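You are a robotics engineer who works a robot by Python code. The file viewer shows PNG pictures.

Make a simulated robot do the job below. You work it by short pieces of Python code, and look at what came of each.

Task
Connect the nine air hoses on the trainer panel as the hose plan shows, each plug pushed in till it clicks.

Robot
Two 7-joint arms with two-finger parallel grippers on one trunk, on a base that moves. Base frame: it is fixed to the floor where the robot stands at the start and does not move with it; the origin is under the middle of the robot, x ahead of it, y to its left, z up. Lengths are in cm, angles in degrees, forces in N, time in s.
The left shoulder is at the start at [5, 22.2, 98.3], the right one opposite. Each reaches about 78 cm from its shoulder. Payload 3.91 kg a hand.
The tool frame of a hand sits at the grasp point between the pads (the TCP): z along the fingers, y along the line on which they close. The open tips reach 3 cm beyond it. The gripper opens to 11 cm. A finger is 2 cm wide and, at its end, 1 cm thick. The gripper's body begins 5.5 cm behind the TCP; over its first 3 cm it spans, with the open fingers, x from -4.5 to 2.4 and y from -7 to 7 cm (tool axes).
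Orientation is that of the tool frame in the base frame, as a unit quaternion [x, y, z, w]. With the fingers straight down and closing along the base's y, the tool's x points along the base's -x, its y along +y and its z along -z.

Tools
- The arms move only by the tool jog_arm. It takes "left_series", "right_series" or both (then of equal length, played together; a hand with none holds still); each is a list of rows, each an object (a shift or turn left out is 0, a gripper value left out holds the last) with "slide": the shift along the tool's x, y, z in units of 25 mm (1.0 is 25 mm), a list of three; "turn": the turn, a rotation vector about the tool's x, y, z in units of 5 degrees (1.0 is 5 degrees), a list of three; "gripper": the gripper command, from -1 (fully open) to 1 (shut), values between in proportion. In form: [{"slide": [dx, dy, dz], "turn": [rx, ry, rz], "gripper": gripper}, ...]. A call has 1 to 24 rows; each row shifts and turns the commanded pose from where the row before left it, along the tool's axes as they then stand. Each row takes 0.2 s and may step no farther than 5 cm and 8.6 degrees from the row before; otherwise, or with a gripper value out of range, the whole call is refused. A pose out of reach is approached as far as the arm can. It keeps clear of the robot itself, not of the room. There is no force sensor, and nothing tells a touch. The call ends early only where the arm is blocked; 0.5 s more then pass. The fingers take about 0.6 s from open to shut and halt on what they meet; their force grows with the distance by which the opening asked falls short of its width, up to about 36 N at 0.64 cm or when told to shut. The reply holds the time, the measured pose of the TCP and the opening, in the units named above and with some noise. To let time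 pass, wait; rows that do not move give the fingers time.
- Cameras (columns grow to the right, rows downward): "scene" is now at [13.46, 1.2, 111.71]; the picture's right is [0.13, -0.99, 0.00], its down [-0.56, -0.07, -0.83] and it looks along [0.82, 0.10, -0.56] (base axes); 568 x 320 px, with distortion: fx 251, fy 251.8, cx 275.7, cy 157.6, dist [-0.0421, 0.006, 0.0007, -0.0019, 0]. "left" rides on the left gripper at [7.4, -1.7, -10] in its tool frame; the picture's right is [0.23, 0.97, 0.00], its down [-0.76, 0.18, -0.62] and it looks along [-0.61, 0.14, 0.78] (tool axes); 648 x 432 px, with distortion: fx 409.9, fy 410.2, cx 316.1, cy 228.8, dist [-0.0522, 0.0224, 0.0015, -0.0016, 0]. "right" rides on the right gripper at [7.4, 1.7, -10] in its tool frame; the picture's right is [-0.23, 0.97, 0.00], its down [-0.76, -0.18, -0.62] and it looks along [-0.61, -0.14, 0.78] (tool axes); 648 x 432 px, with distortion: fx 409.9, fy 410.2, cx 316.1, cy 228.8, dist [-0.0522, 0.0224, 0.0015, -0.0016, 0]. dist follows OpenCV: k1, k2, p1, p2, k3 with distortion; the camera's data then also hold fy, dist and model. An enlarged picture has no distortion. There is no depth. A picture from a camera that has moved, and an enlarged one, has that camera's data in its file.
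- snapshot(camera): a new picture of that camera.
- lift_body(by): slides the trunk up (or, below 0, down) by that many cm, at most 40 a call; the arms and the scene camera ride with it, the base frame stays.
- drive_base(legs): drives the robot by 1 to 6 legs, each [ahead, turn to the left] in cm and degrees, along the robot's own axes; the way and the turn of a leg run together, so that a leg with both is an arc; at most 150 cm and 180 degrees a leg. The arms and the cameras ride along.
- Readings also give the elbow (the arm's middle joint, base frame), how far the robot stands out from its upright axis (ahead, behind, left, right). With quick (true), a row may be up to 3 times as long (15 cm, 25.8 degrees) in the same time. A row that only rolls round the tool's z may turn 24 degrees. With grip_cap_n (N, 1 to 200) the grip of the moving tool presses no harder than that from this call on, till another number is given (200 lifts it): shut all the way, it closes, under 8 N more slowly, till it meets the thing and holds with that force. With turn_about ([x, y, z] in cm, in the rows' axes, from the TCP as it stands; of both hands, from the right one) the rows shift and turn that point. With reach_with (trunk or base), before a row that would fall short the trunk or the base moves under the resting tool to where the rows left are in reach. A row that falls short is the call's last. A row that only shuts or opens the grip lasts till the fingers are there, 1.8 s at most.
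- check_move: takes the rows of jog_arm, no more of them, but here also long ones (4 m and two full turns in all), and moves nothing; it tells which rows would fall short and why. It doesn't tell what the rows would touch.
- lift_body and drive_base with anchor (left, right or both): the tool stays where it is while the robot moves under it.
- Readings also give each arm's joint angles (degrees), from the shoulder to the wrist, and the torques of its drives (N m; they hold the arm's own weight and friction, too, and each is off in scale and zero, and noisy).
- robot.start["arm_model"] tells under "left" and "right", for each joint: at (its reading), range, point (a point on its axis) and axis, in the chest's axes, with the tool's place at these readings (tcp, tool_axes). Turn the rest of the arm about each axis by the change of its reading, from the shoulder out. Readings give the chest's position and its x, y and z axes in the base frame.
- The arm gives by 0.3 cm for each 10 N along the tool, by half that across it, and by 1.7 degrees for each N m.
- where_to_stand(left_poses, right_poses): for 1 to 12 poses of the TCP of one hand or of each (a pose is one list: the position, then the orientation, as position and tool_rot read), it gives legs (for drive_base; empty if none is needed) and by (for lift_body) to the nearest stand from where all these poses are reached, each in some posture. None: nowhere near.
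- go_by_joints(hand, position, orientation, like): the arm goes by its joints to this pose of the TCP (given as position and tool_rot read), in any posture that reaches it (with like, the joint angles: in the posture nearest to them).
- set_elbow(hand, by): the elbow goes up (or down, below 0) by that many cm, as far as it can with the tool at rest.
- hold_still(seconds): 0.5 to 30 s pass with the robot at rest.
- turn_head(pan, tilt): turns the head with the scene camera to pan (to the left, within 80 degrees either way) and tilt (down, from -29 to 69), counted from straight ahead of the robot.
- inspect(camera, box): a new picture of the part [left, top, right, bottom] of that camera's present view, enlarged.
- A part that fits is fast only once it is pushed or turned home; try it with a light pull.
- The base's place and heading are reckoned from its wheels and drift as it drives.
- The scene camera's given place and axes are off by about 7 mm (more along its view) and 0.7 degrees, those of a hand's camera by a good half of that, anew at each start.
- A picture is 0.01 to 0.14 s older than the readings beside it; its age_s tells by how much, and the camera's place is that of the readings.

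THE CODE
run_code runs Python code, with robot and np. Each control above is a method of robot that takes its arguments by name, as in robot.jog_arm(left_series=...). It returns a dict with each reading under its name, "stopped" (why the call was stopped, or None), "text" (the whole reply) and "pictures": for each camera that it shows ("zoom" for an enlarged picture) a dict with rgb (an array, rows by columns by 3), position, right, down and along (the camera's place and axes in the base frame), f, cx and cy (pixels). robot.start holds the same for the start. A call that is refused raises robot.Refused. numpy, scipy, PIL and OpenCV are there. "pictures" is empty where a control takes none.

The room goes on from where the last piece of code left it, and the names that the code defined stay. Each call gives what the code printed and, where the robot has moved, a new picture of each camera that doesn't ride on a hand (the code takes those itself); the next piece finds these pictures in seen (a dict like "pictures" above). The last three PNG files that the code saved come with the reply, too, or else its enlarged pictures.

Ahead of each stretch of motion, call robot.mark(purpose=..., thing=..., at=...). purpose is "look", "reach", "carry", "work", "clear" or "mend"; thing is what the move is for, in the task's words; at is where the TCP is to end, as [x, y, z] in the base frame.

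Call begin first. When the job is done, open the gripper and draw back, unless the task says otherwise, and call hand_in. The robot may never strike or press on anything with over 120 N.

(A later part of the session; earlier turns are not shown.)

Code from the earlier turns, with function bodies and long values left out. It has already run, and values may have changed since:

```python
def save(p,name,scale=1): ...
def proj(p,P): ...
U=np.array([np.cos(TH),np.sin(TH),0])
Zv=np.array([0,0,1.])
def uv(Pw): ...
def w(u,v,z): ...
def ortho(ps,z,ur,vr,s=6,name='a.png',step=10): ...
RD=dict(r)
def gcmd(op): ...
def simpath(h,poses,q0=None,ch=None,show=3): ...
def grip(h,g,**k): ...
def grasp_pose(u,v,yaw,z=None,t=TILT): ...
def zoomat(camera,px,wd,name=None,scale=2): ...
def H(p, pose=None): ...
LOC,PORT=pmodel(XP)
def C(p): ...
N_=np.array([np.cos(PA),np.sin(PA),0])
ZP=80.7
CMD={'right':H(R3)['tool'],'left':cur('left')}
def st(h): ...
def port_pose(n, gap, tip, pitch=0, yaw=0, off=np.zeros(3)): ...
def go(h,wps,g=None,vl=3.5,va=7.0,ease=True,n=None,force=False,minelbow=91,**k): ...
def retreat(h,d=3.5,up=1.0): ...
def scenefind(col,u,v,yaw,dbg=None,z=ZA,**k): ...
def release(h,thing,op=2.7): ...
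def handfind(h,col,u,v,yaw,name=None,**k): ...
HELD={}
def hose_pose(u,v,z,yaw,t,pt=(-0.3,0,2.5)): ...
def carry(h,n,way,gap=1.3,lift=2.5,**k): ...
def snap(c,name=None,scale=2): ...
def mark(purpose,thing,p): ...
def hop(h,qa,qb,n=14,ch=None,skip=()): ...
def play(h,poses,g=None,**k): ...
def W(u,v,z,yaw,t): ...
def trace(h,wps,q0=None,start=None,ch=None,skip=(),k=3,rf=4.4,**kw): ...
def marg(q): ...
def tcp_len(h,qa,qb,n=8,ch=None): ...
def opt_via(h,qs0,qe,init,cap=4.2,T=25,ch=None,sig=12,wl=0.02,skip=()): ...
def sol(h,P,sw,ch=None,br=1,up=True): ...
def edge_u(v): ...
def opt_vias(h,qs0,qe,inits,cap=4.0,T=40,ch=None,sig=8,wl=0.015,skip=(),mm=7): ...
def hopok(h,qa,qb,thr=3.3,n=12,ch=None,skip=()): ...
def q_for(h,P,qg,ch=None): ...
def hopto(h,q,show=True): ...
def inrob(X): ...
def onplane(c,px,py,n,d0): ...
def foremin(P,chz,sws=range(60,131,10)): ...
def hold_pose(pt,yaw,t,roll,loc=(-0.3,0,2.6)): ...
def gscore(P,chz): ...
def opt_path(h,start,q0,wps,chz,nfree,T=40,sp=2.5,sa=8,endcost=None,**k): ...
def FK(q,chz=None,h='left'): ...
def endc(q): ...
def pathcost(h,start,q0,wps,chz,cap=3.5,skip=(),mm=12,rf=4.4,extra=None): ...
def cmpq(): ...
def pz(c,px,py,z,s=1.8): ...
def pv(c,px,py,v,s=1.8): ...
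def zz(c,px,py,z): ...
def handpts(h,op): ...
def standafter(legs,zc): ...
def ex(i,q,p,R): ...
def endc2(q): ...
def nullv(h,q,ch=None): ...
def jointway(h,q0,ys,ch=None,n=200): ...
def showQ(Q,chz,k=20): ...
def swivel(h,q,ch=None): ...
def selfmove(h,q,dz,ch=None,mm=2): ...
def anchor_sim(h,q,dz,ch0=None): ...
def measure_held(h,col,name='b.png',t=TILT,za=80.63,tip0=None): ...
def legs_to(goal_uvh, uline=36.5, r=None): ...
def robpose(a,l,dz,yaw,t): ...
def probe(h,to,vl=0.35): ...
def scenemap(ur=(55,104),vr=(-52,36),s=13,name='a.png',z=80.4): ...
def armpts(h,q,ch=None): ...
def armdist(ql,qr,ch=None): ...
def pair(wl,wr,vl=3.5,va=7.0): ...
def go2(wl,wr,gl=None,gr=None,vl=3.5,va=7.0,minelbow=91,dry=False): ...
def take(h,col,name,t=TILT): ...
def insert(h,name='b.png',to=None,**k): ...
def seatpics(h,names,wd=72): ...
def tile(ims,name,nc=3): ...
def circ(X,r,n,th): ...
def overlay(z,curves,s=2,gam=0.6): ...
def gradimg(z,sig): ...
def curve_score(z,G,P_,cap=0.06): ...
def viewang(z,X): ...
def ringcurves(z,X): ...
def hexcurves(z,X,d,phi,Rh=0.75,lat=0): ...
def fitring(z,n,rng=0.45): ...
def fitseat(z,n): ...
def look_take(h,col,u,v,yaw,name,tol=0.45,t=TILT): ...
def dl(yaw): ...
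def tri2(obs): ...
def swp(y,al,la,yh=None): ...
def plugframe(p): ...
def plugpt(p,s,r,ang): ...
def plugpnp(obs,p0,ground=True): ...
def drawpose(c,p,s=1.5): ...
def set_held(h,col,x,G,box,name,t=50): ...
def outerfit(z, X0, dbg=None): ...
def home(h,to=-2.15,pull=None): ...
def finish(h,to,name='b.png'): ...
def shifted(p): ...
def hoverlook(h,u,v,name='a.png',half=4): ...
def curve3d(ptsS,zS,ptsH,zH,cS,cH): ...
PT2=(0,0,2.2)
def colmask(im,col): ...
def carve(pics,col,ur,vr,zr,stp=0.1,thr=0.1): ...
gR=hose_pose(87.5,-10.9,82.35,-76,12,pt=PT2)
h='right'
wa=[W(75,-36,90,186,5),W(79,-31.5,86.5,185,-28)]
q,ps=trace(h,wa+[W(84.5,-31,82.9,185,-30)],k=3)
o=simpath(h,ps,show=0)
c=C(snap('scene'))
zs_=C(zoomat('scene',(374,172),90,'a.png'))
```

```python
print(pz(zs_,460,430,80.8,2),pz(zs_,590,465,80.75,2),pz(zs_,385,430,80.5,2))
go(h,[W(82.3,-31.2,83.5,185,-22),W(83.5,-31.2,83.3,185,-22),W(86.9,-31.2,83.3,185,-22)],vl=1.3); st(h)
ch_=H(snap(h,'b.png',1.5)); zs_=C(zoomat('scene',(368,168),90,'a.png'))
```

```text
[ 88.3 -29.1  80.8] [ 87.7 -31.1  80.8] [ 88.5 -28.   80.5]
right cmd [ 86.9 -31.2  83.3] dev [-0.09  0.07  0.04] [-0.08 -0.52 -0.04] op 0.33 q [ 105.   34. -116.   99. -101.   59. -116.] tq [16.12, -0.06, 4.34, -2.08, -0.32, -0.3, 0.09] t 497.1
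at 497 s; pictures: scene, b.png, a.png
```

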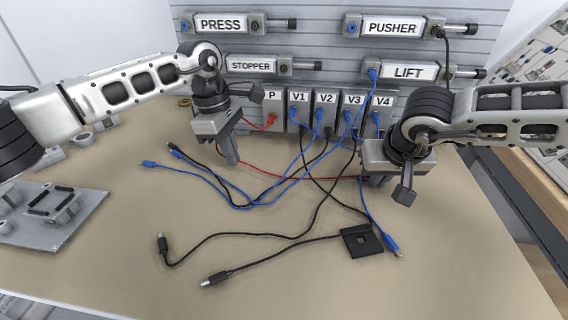

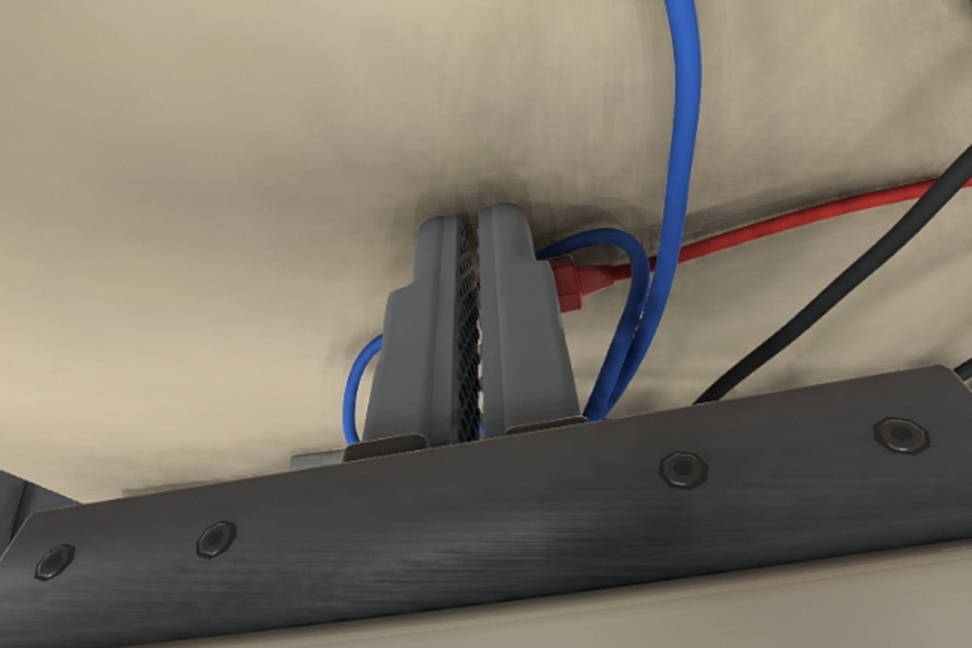

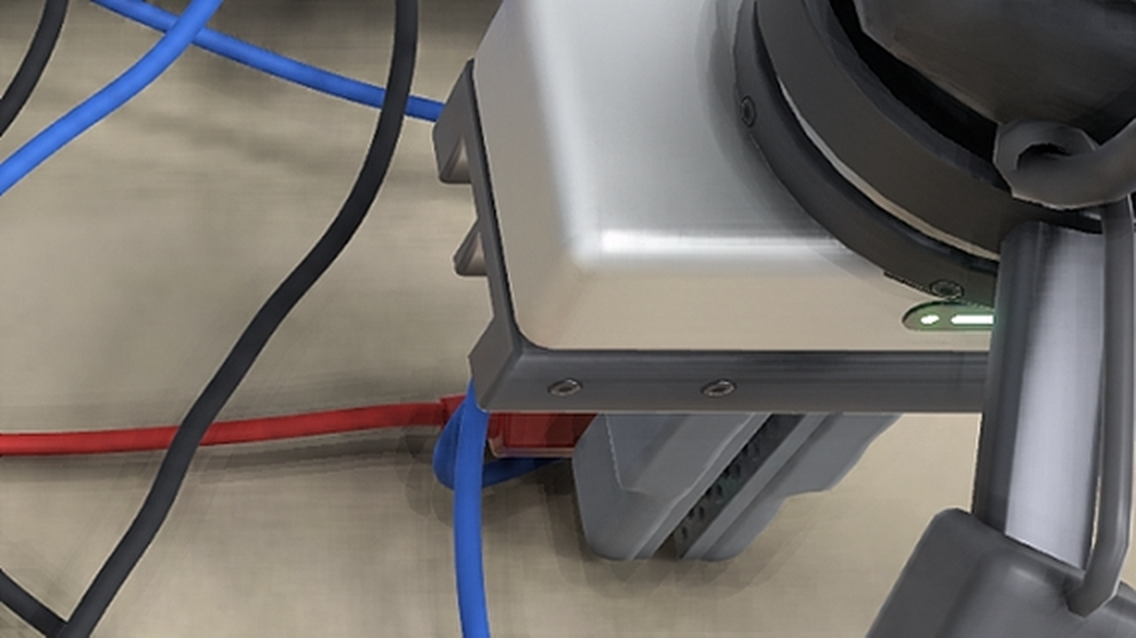

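```python
go('right',[W(88.4,-31.0,83.5,185,-22)],vl=1.0); snap('right','c.png',1.5)
mark('work','red hose, drawing it back out of the other hoses',hose_pose(92,9,97,-160,-8,pt=PT2)[0])
go('left',[hose_pose(91,4.5,84.5,-125,6,pt=PT2)],vl=1.8); st('left')
snap('right','b.png',1.5); zs_=C(zoomat('scene',(345,168),130,'a.png'))
```

```text
left cmd [91.13  4.69 86.69] dev [ 0.13  0.09 -0.07] [-0.1  -0.02 -0.41] op 0.27 q [ 88.  33. -84.  63. -88.  94. -93.] tq [15.7, 0.01, 3.99, 0.4, 0.16, 0.06, -0.08] t 499.3
at 499 s; pictures: scene, c.png, b.png, a.png
```

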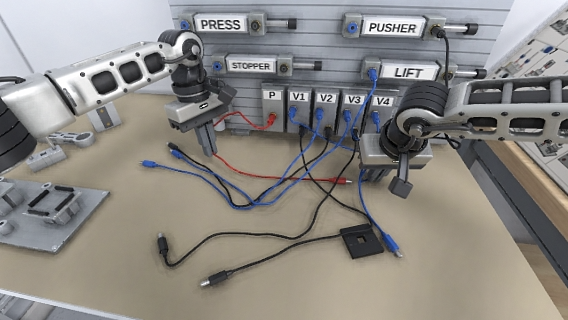

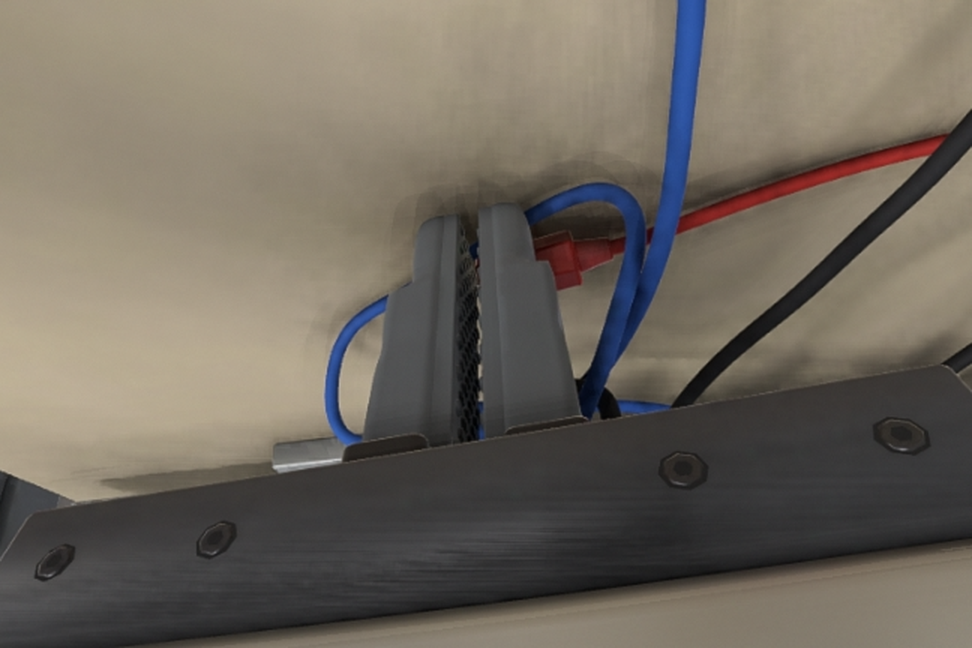

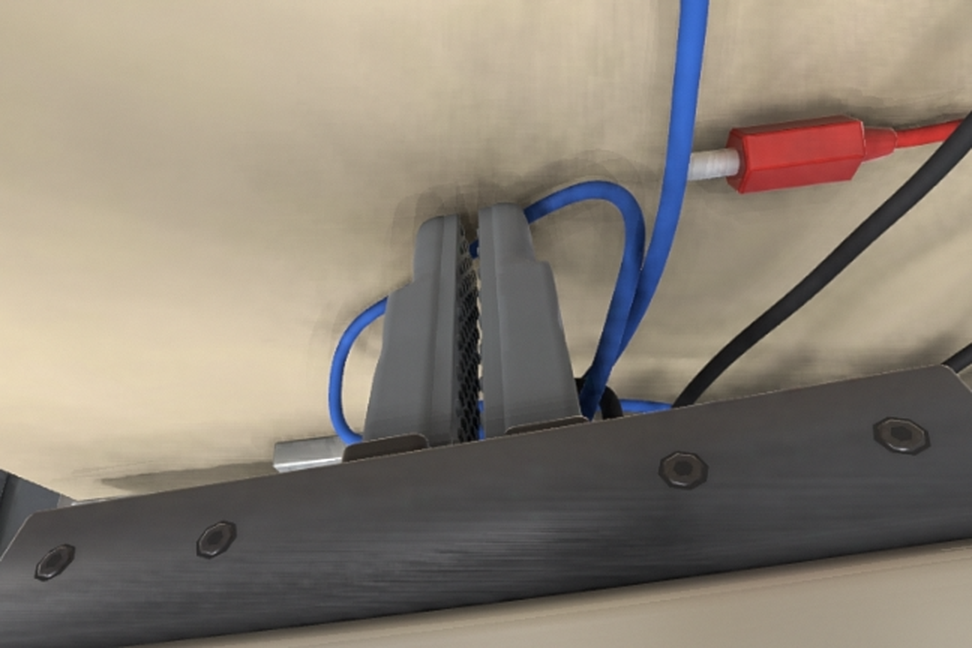

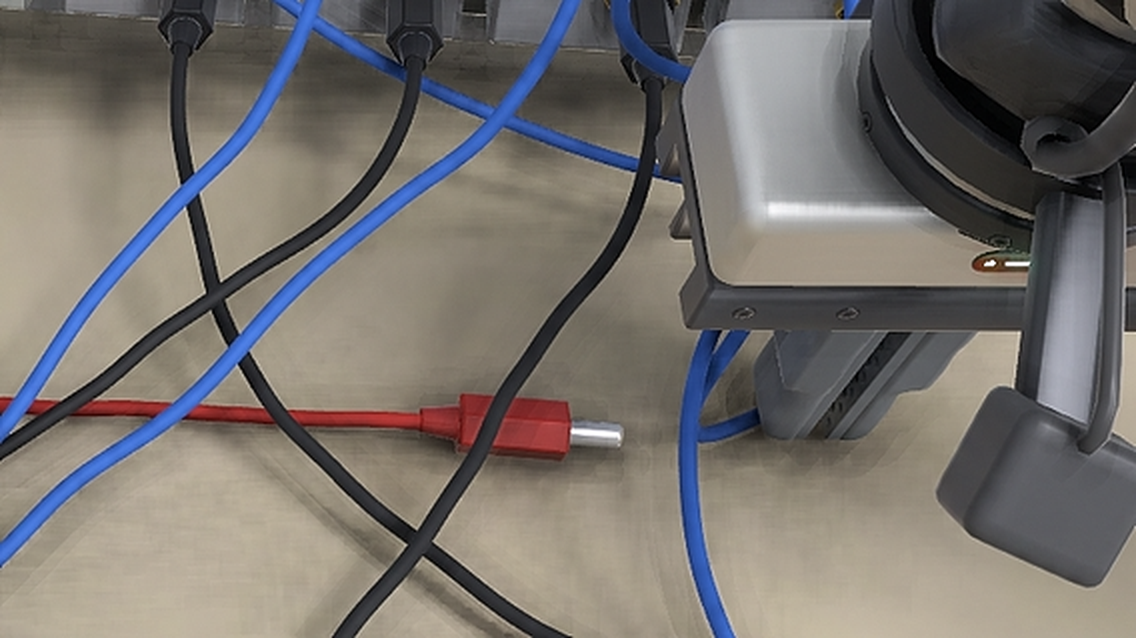

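```python
rA=scenefind('b',73.8,-31.3,-163); print(rA)
uA,vA,yA=rA[0]; gA=grasp_pose(uA,vA,yA+360,ZP)
wr=[W(85,-31.5,85,185,-20),W(80,-32,89,190,15),(gA[0]+6*Zv,gA[1])]
wl=[hose_pose(91.5,9,87,-150,2,pt=PT2),hose_pose(92,10,93,-165,-6,pt=PT2),hose_pose(92,9,98,-168,-8,pt=PT2)]
trace('right',wr+[gA],k=4); trace('left',wl,k=4)
go2(wl,wr,gr=lambda n:[gcmd(0.3)]*3+[gcmd(2.9)]*(n-3)); st('left'); st('right')
zs_=C(zoomat('scene',(265,140),190,'a.png'))
```

```text
(array([  73.86,  -30.72, -156.  ]), 0.8464622497558594)
3 [ 82. -32.  88.] [ 109.   34. -112.   96.  -78.   75. -130.] e 0.0 m 34 E [ 64. -54. 112.] 4.5 ('hand', 'table')
7 [ 79. -32.  89.] [ 106.   25. -111.   80.  -60.   98. -143.] e 0.0 m 17 E [ 66. -50. 112.] 5.9 ('hand', 'table')
11 [ 76. -30.  89.] [ 104.    9. -123.   66.  -45.  114. -156.] e 0.0 m 0 E [ 68. -43. 111.] 5.9 ('hand', 'lift')
14 [ 76. -30.  83.] [  97.    7. -126.   61.  -48.  111. -160.] e 0.0 m 3 E [ 69. -41. 107.] 0.1 ('hand', 'table')
worst (np.float64(0.1), ('hand', 'table'), 14) maxerr 0.01 n 15
3 [92.  9. 89.] [  91.   36.  -84.   63.  -90.   97. -121.] e 0.0 m 17 E [ 66.  21. 105.] 2.0 ('hand', 'airunit')
7 [92.  9. 99.] [ 101.   38.  -82.   68.  -92.  101. -136.] e 0.0 m 13 E [ 65.  22. 109.] 4.0 ('hand', 'press')
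8 [ 92.   9. 100.] [ 102.   37.  -82.   67.  -92.  102. -137.] e 0.0 m 12 E [ 65.  21. 110.] 4.2 ('hand', 'press')
worst (np.float64(1.6), ('hand', 'airunit'), 1) maxerr 0.02 n 9
left cmd [ 91.7    8.94 100.18] dev [0.04 0.03 0.16] [-0.17 -0.01 -0.23] op 0.27 q [ 102.   37.  -82.   67.  -93.  102. -137.] tq [14.77, -1.06, 4.33, -0.23, -0.14, 0.01, -0.09] t 502.3
right cmd [ 75.63 -29.93  88.74] dev [0.08 0.04 0.08] [-0.31 -0.22 -0.21] op 2.93 q [ 105.    8. -125.   64.  -43.  115. -159.] tq [18.99, 1.16, 2.92, -3.54, 0.51, 1.22, 0.04] t 502.3
at 503 s; pictures: scene, a.png
```

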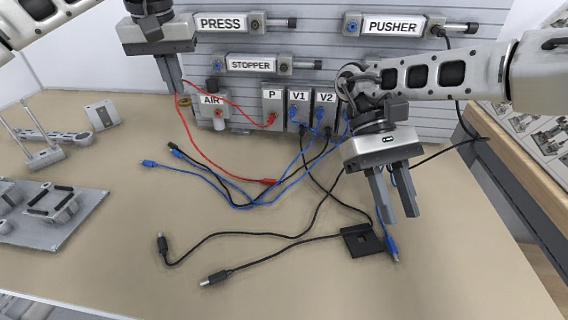

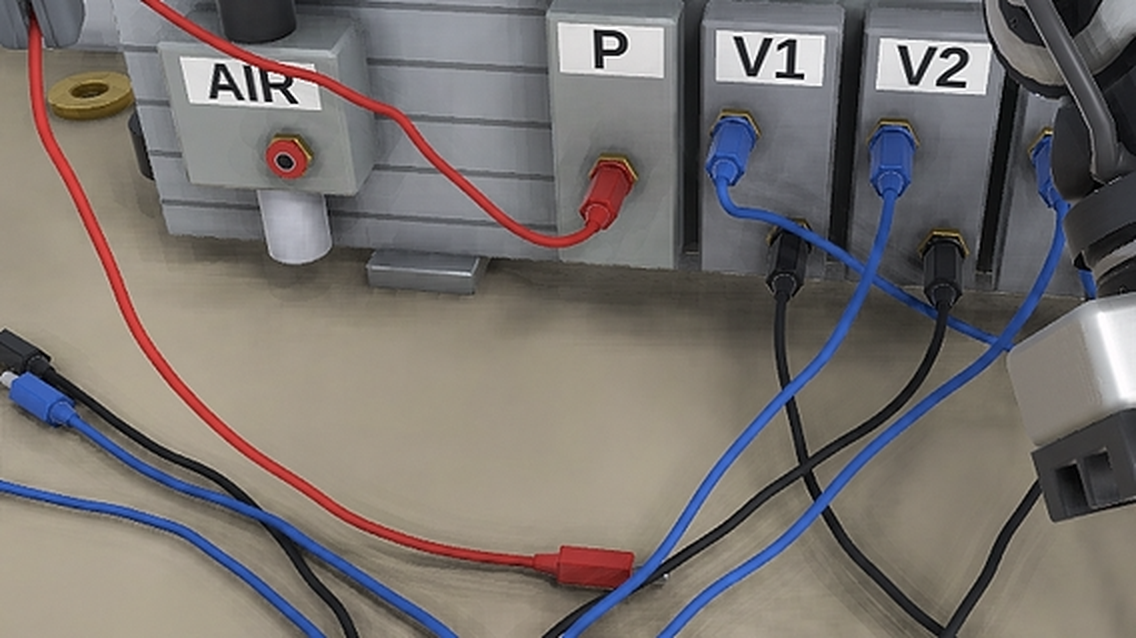

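```python
h='left'
go(h,[hose_pose(92,8.3,101.3,-172,-8,pt=PT2)],vl=2.0); zoomat('scene',(255,140),190,'c.png')
wl=[hose_pose(91.5,11,95,-180,-8,pt=PT2),hose_pose(91,11.5,86,-185,-8,pt=PT2)]
trace(h,wl,k=3)
go(h,wl,vl=2.5); st(h)
zs_=C(zoomat('scene',(235,150),190,'a.png'))
```

```text
2 [91. 11. 95.] [  97.   44.  -82.   73.  -93.   97. -150.] e 0.0 m 17 E [ 64.  24. 107.] 6.0 ('hand', 'stopper')
5 [91. 12. 88.] [  90.   47.  -84.   78.  -95.   89. -153.] e 0.0 m 18 E [ 63.  25. 104.] 5.1 ('hand', 'table')
worst (np.float64(4.8), ('hand', 'press'), 0) maxerr 0.02 n 6
left cmd [90.69 11.53 88.18] dev [-0.11  0.14  0.1 ] [-0.42 -0.07 -0.16] op 0.27 q [  91.   47.  -86.   78.  -95.   88. -153.] tq [13.21, 0.72, 4.98, 0.48, -0.17, -0.19, -0.06] t 505.5
at 506 s; pictures: scene, c.png, a.png
```

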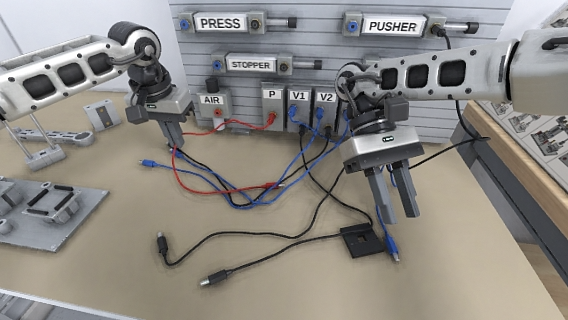

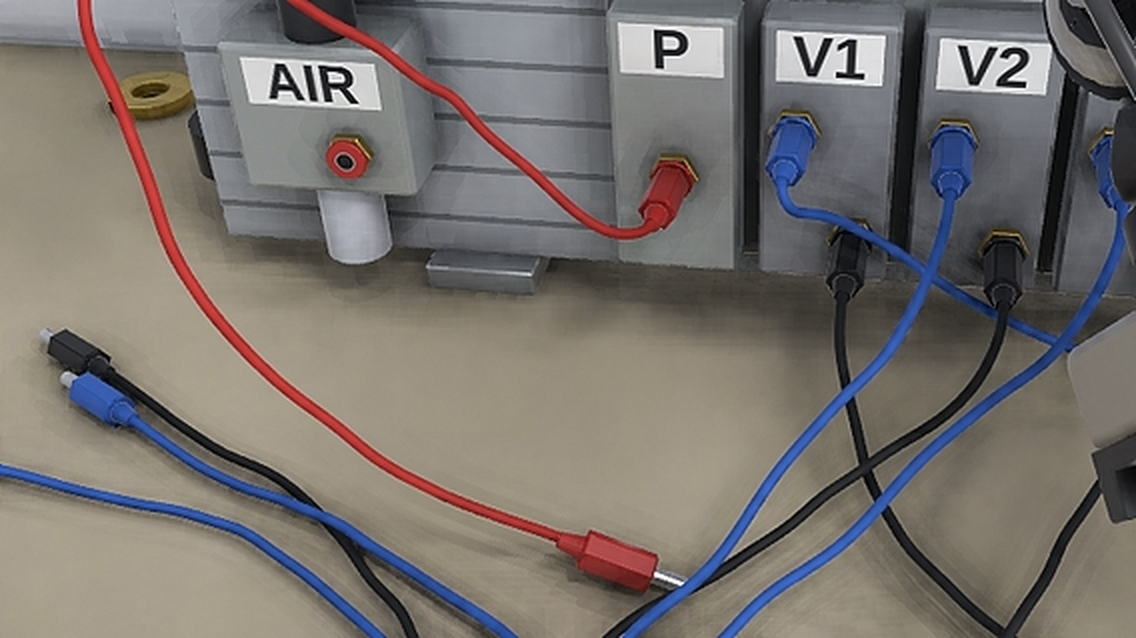

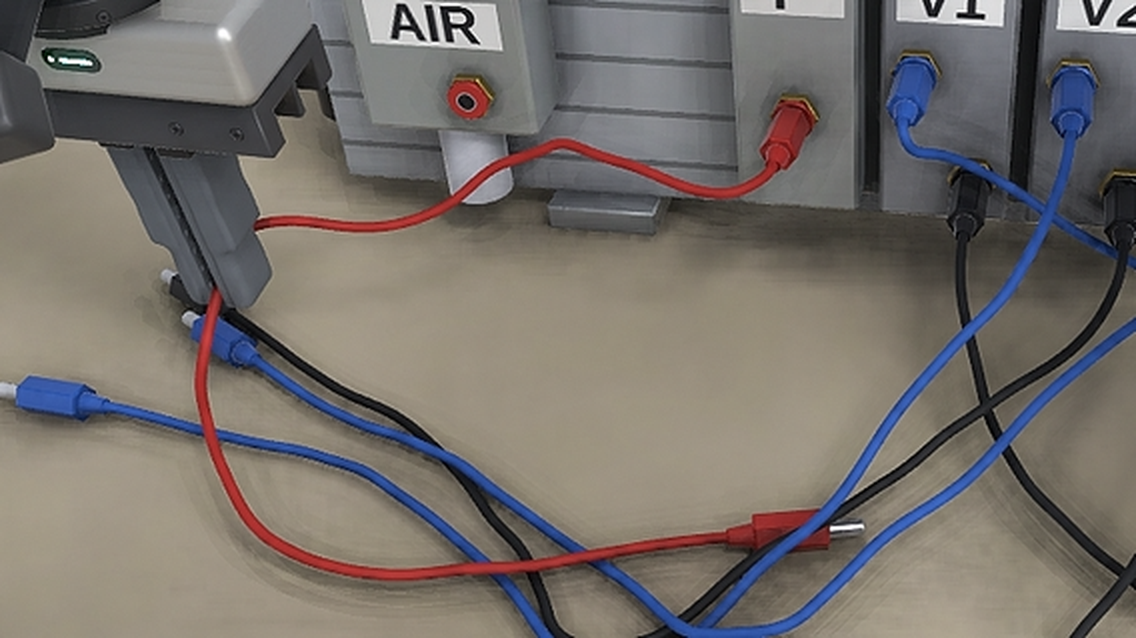

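```python
mark('reach','red hose, just behind its plug',w(86.6,-4.5,82.7)); grip(h,gcmd(2.4))
go(h,[(CMD[h][0]+4*Zv-1.5*U,CMD[h][1]),W(87.5,6,94,-130,20),W(86,0,91,-85,45)],g=gcmd(2.0)); st(h)
c=C(snap('scene')); print(scenefind('r',87,-10.5,-80))
ch_=H(snap(h,'b.png',1.5)); zh=H(zoomat(h,proj(ch_,w(86.6,-8,80.7)),300))
ortho([ch_,zh],80.7,(80,94),(-16,0),50,'a.png',2)
```

```text
left cmd [86. -0. 91.] dev [ 0.07  0.02 -0.13] [ 0.12  0.09 -0.19] op 1.97 q [ 78.  53. -73.  87. -62.  69. -56.] tq [12.08, 2.22, 5.25, 1.33, 0.4, -0.5, -0.04] t 510.4
(array([ 85.86,  -9.4 , -54.  ]), 0.5420918464660645)
at 510 s; pictures: scene, b.png, a.png
```

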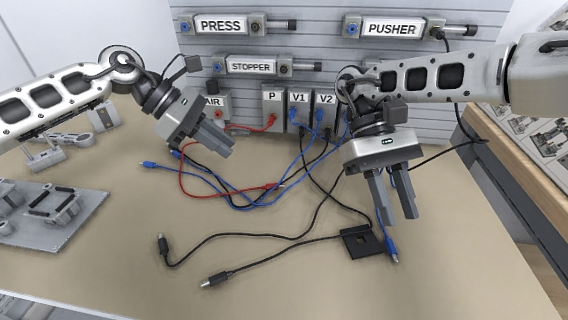

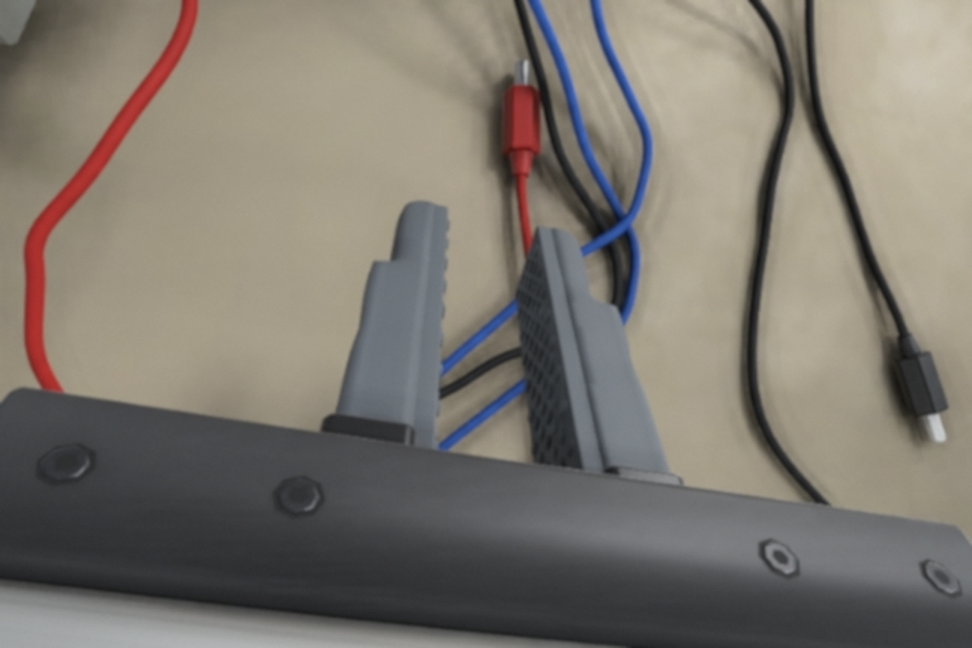

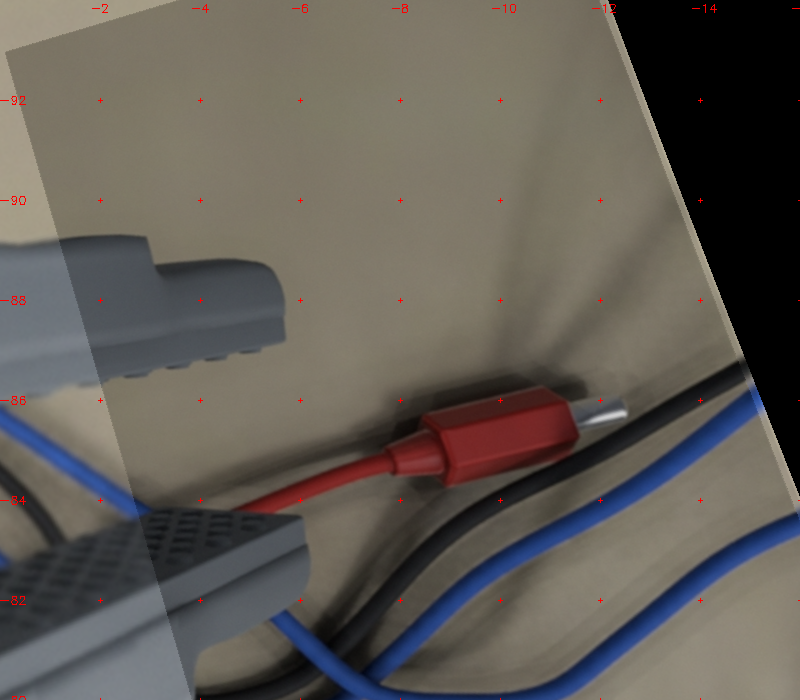

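```python
gN=grasp_pose(84.35,-6.55,-72,ZP+0.02)
go(h,[(gN[0]+2.5*Zv,gN[1]),gN],vl=2.5); grip(h,1); print('opening',RD[h+'_opening'])
if 0.1<RD[h+'_opening']<0.7:
    g1=grasp_pose(88.3,-4.2,-62,ZP+0.05)
    mark('carry','red plug, onto free table',g1[0])
    go(h,[(grasp_pose(86.3,-5,-68,ZP+0.5)),g1],vl=2); grip(h,gcmd(2.9))
st(h)
ch_=H(snap(h,'b.png',1.5)); zh=H(zoomat(h,proj(ch_,w(89.5,-7,80.7)),260))
ortho([ch_,zh],80.65,(85,94),(-11.5,-2),80,'a.png',1)
print(handfind(h,'r',89.7,-7.2,-65)); print(scenefind('r',89.7,-7.2,-65))
```

```text
opening 0.23
left cmd [87.39 -2.49 82.79] dev [0.08 0.12 0.06] [0.21 0.09 0.12] op 2.92 q [ 70.  55. -80.  98. -79.  38. -32.] tq [11.39, 2.49, 5.56, 1.7, 0.17, -0.64, -0.13] t 514.5
(array([ 89.92,  -7.22, -52.  ]), 0.8685274124145508)
(array([ 90.08,  -7.02, -53.  ]), 0.9154723286628723)
at 515 s; pictures: scene, b.png, a.png
```

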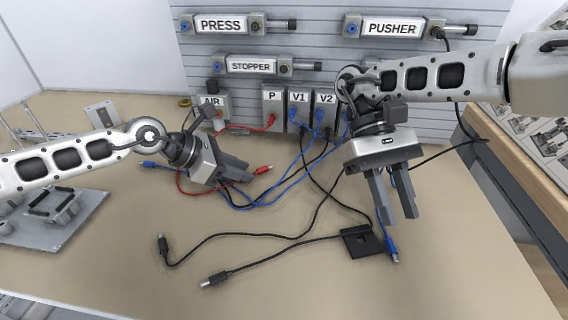

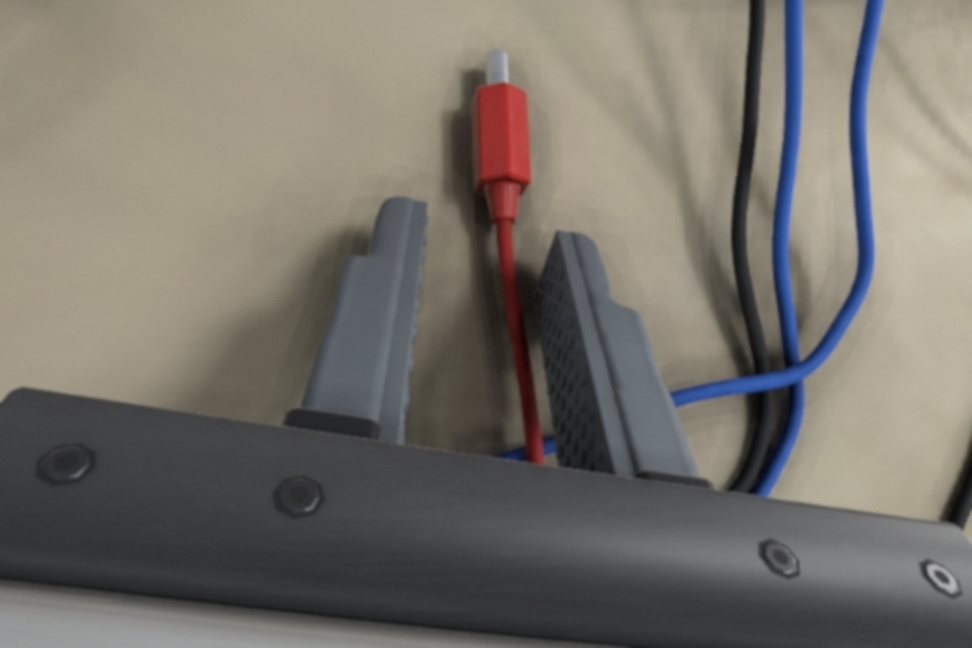

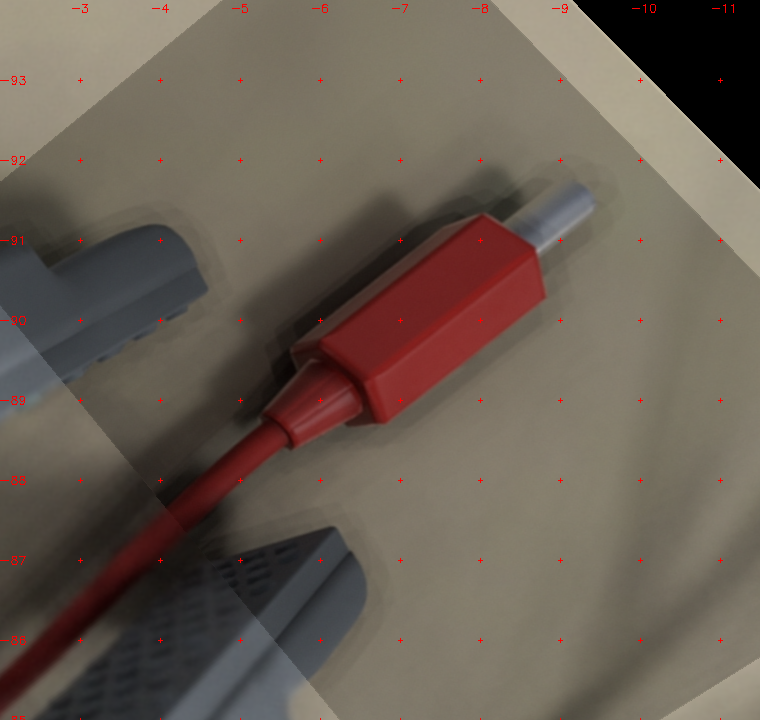

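```python
g2=grasp_pose(89.93,-7.2,-52.5,ZP); mark('reach','red plug for AIR',g2[0])
go(h,[g2],vl=1.5); st(h)
print(look_take(h,'r',89.93,-7.2,-52.5,'red plug for AIR')); print(HELD[h]['tip'],HELD[h]['shift'])
pp=port_pose('air',1.3,HELD[h]['tip'])
wc=[(CMD[h][0]+2.5*Zv,CMD[h][1]),W(87.5,-2,90,-35,50),W(88.5,4,91.5,-10,50),(pp[0]-3*N_+0.5*Zv,pp[1]),pp]
trace(h,wc);
```

```text
left cmd [88.75 -5.66 82.74] dev [0.15 0.18 0.1 ] [0.29 0.04 0.07] op 2.92 q [  73.   51.  -85.  100. -100.   34.   -3.] tq [11.66, 1.36, 5.56, 1.35, 0.03, -0.83, -0.05] t 515.8
found ax -0.04 lat 0.11 dyaw 1 sc 0.85
opening 1.17
plug tip [0.51 0.15 6.66] pitch 0.0 yaw -1.0 depth shift 1.98 med res 0.13 outl 1 / 27
prior [1.2  0.   4.81] z 82.82 82.74
plug tip [ 1.24 -0.05  4.72] pitch 0.0 yaw -1.0 depth shift -0.10 med res 0.15 outl 0 / 27
True
[ 1.2  -0.04  4.81] -0.10192104827581465
2 [88. -4. 89.] [  79.   56.  -83.  110. -113.   42.   21.] e 0.0 m 33 E [ 59.  29. 101.] 6.3 ('hand', 'table')
5 [88.  1. 91.] [  80.   59.  -80.  117. -128.   54.   46.] e 0.0 m 27 E [ 57.  30. 102.] 8.5 ('hand', 'table')
8 [92.  6. 91.] [  80.   56.  -80.  110. -136.   63.   60.] e 0.0 m 27 E [ 59.  29. 102.] 6.0 ('hand', 'valves')
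10 [95.  5. 90.] [  80.   51.  -80.  101. -136.   61.   57.] e 0.0 m 27 E [ 61.  27. 101.] 2.5 ('hand', 'valves')
worst (np.float64(2.0), ('hand', 'table'), 0) maxerr 0.02 n 11
at 516 s; pictures: scene, a.png, b.png
```

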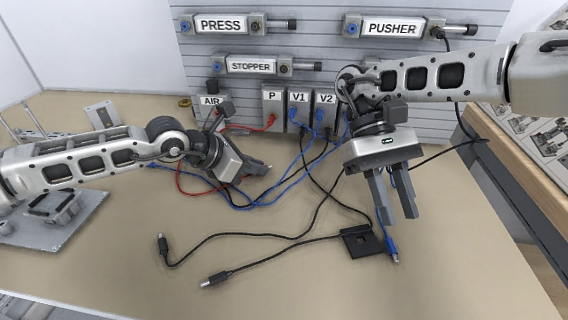

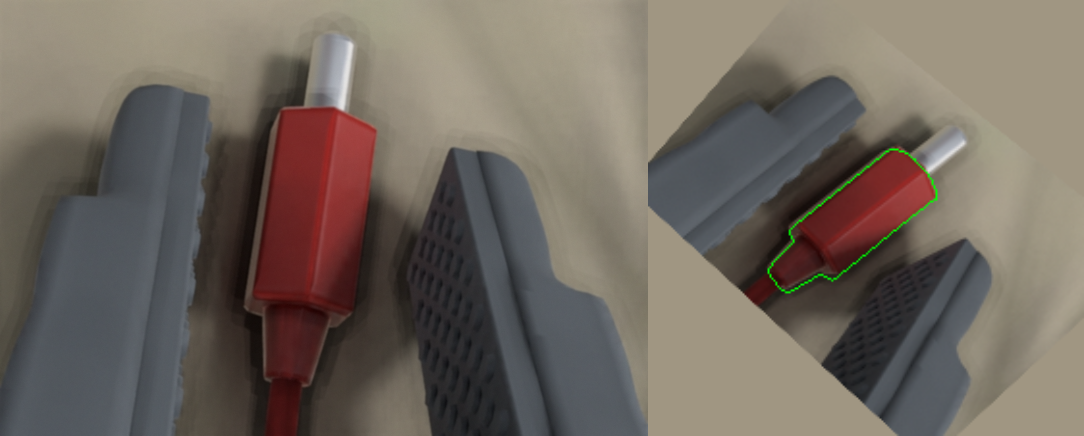

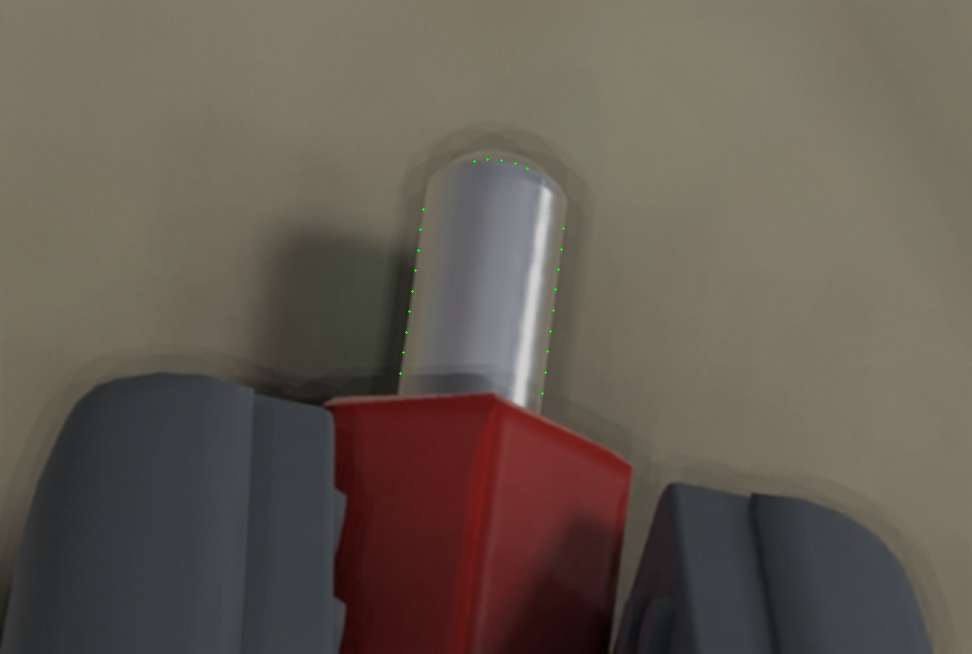

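```python
print(carry(h,'air',[W(87.5,-2,90.5,-35,50),W(88.5,4,92.5,-10,50),(pp[0]-2.5*N_+1.0*Zv,pp[1])]))
```

```text
left cmd [95.12  5.5  90.13] dev [0.04 0.11 0.01] [ 0.07 -0.15  0.09] op 1.17 q [  79.   51.  -80.  101. -136.   61.   57.] tq [12.05, 1.94, 5.27, 1.15, -0.66, -0.5, -0.11] t 518.9
slip px 1 2 score 1.00
air gap/lat/vert [ 1.45 -0.08  0.08] port diff [ 0.11  0.05 -0.03] rms 0.004 n 90
True
at 519 s; pictures: scene, c.png, a.png
```

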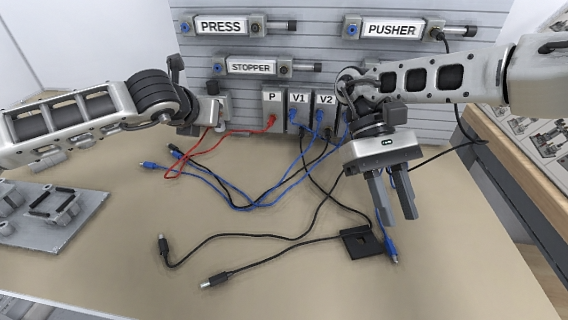

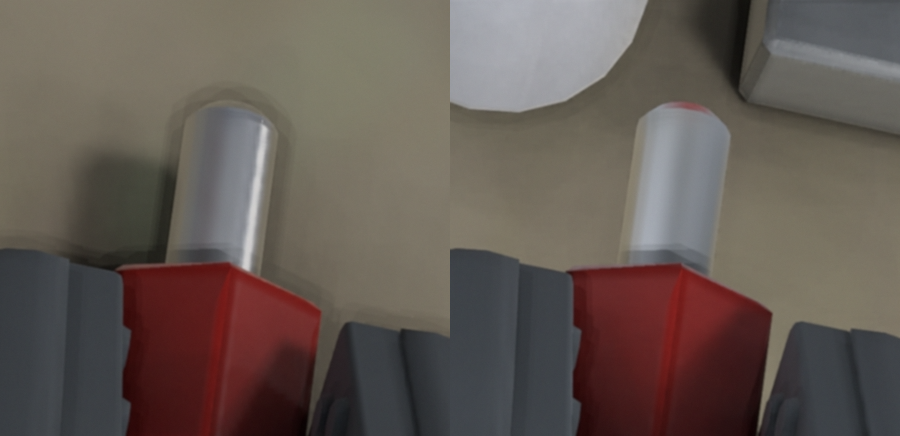

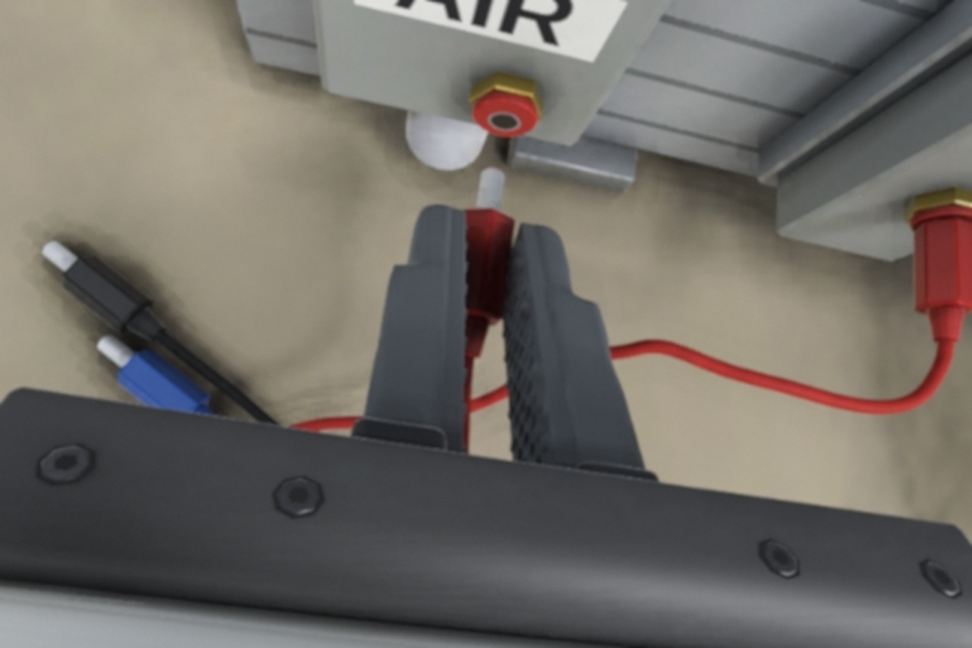

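```python
print(insert(h,to=-2.2))
```

```text
enter: gap -0.49 lat 0.00 match 0.98 F [3.8  0.79 2.02]
home: gap -1.262 match 0.96 F [21.45  0.2   2.14]
pull: gap -1.262 match 0.96 F [-5.03  0.15  3.73]
SEATED
True
at 523 s; pictures: scene, b.png
```

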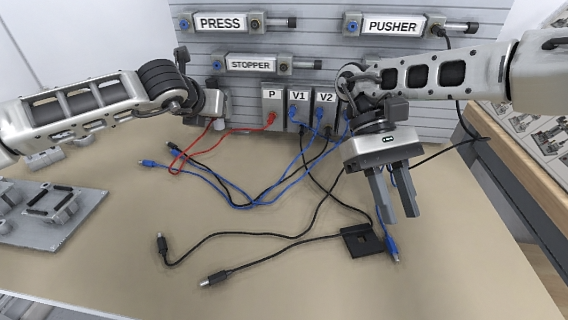

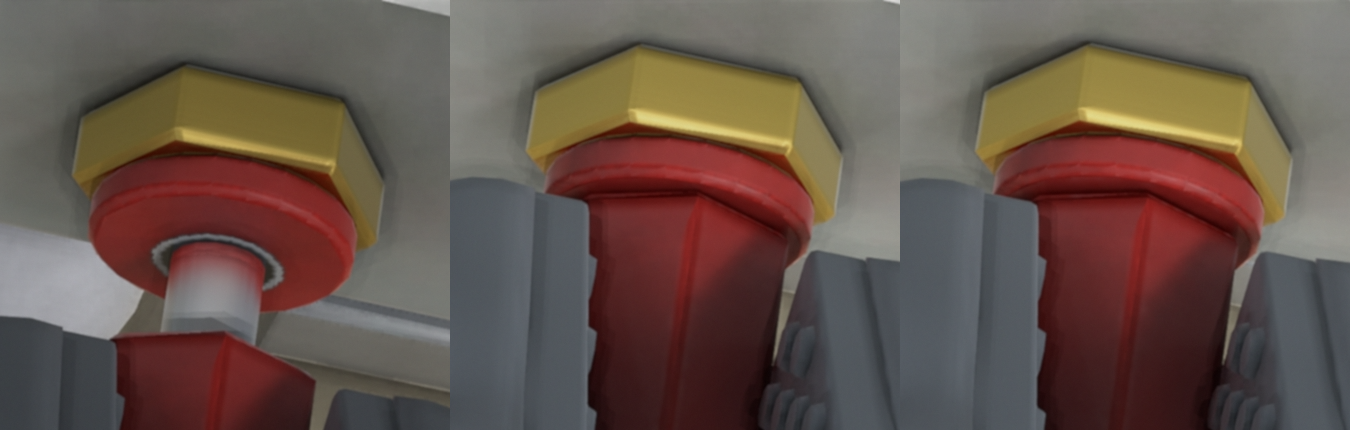

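```python
release('left','red plug in AIR')
ims=[]
for n,wd in (('air',108),('p',100)):
    c=H(snap('left')); z=H(zoomat('left',proj(c,PORT[n]-0.1*N_),wd)); d,phi,sc,im=fitseat(z,n); print(n,'gap %.3f sc %.2f'%(d,sc)); ims.append(im[:436])
tile(ims,'b.png',2)
c=H(snap('right')); zh=H(zoomat('right',proj(c,w(73.8,-30,80.62)),260)); ortho([c,zh],80.7,(69,79),(-35,-24),70,'a.png',1)
print(handfind('right','b',73.86,-30.72,-156))
```

```text
air gap 0.062 sc 0.96
p gap 0.104 sc 0.82
(array([  73.32,  -30.82, -172.  ]), 0.9060686826705933)
at 524 s; pictures: scene, b.png, a.png
```

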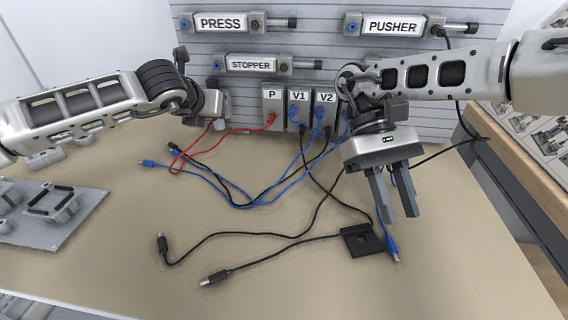

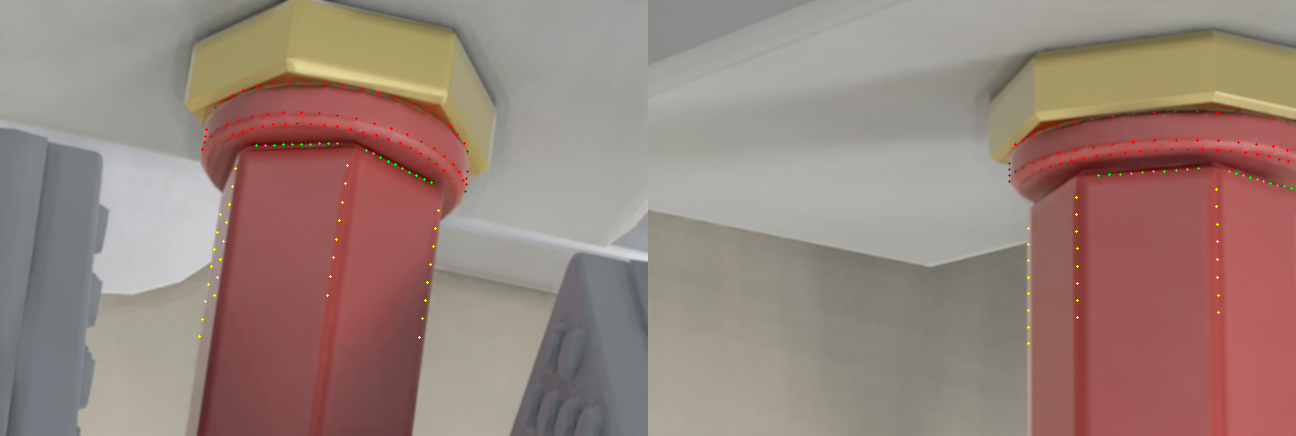

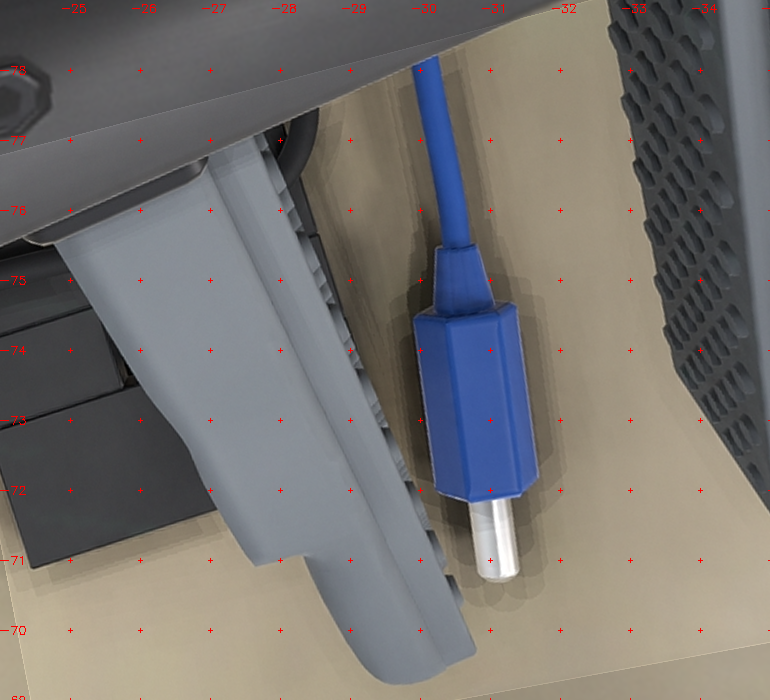

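```python
cA=np.array([73.38,-30.82]); d_,l_=dl(188)
print(l_)
ga=lambda la,dz: grasp_pose(*(cA+la*l_),188,ZP+dz)
wr=[ga(0.8,2.5),ga(0.8,0.8),ga(1.15,0.3),ga(1.4,0.02)]
wl=[retreat('left'),W(85,9,97,-20,50),W(78,19,102,-55,50)]
trace('right',wr,k=3,vl=1.2); trace('left',wl,k=3)
mark('clear','red plug in AIR',wl[-1][0]); 
go2(wl,wr[:1],gl=gcmd(2.9),gr=gcmd(2.9))
h='right'; mark('reach','blue plug from V4',wr[-1][0])
c=H(snap(h)); zh=H(zoomat(h,proj(c,w(73.4,-30.3,80.62)),260)); ortho([c,zh],80.7,(69,79),(-35,-24),70,'a.png',1); st(h)
print(handfind('right','b',73.3,-30.8,-172))
```

```text
[ 0.14 -0.99]
2 [ 75. -31.  86.] [ 102.   13. -127.   64.  -39.  110. -152.] e 0.0 m 4 E [ 68. -44. 109.] 3.4 ('hand', 'table')
5 [ 75. -32.  83.] [  99.   13. -128.   63.  -39.  107. -151.] e 0.0 m 7 E [ 69. -45. 107.] 0.4 ('hand', 'table')
6 [ 75. -32.  83.] [  98.   13. -128.   63.  -40.  107. -151.] e 0.0 m 7 E [ 69. -45. 107.] 0.1 ('hand', 'table')
worst (np.float64(0.1), ('hand', 'table'), 6) maxerr 0.01 n 7
2 [91.  7. 95.] [  86.   60.  -79.  111. -125.   61.   49.] e 0.0 m 33 E [ 57.  30. 104.] 6.6 ('hand', 'valves')
5 [83. 10. 98.] [ 88.  81. -76. 121. -98.  53.  19.] e 0.0 m 22 E [ 48.  34. 105.] 13.6 ('hand', 'baseplate')
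8 [ 79.  16. 101.] [ 90.  91. -73. 110. -61.  61. -29.] e 0.0 m 33 E [ 42.  35. 105.] 14.5 ('hand', 'baseplate')
10 [ 78.  19. 102.] [ 91.  90. -72. 102. -53.  70. -42.] e 0.0 m 42 E [ 43.  35. 105.] 14.5 ('hand', 'baseplate')
worst (np.float64(1.2), ('hand', 'valves'), 0) maxerr 0.00 n 11
right cmd [ 75.41 -31.34  85.24] dev [ 0.04 -0.02 -0.07] [-0.18 -0.05 -0.26] op 2.93 q [ 100.   14. -126.   64.  -39.  109. -150.] tq [18.89, 0.39, 2.87, -2.95, 0.7, 1.04, 0.01] t 526.3
(array([  73.24,  -30.9 , -172.  ]), 0.847891092300415)
at 526 s; pictures: scene, a.png
```

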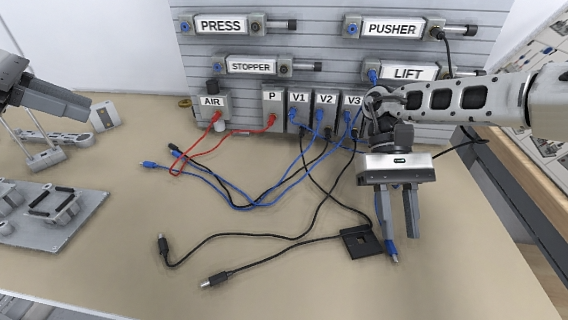

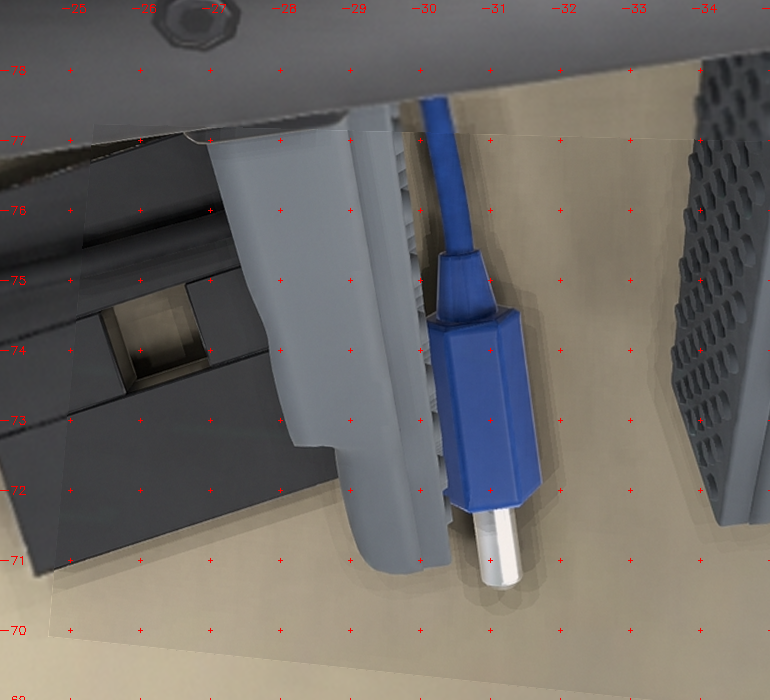

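```python
cA=np.array([73.33,-30.9])
go(h,[ga(0.8,0.8),ga(1.15,0.3),ga(1.4,0.02)],vl=0.7); st(h)
c=H(snap(h)); zh=H(zoomat(h,proj(c,w(73.4,-31.4,80.62)),220)); save(zh,'a.png',1.5)
print(handfind('right','b',73.3,-31.5,-166))
```

```text
right cmd [ 75.45 -32.02  82.76] dev [0.   0.36 0.63] [-0.99  0.36 -1.18] op 3.04 q [  97.   14. -126.   62.  -40.  108. -152.] tq [11.52, 2.09, -0.71, -3.57, -2.96, -1.34, 0.41] t 527.9
(array([  73.2,  -31. , -172. ]), 0.8137914538383484)
at 528 s; pictures: scene, a.png
```

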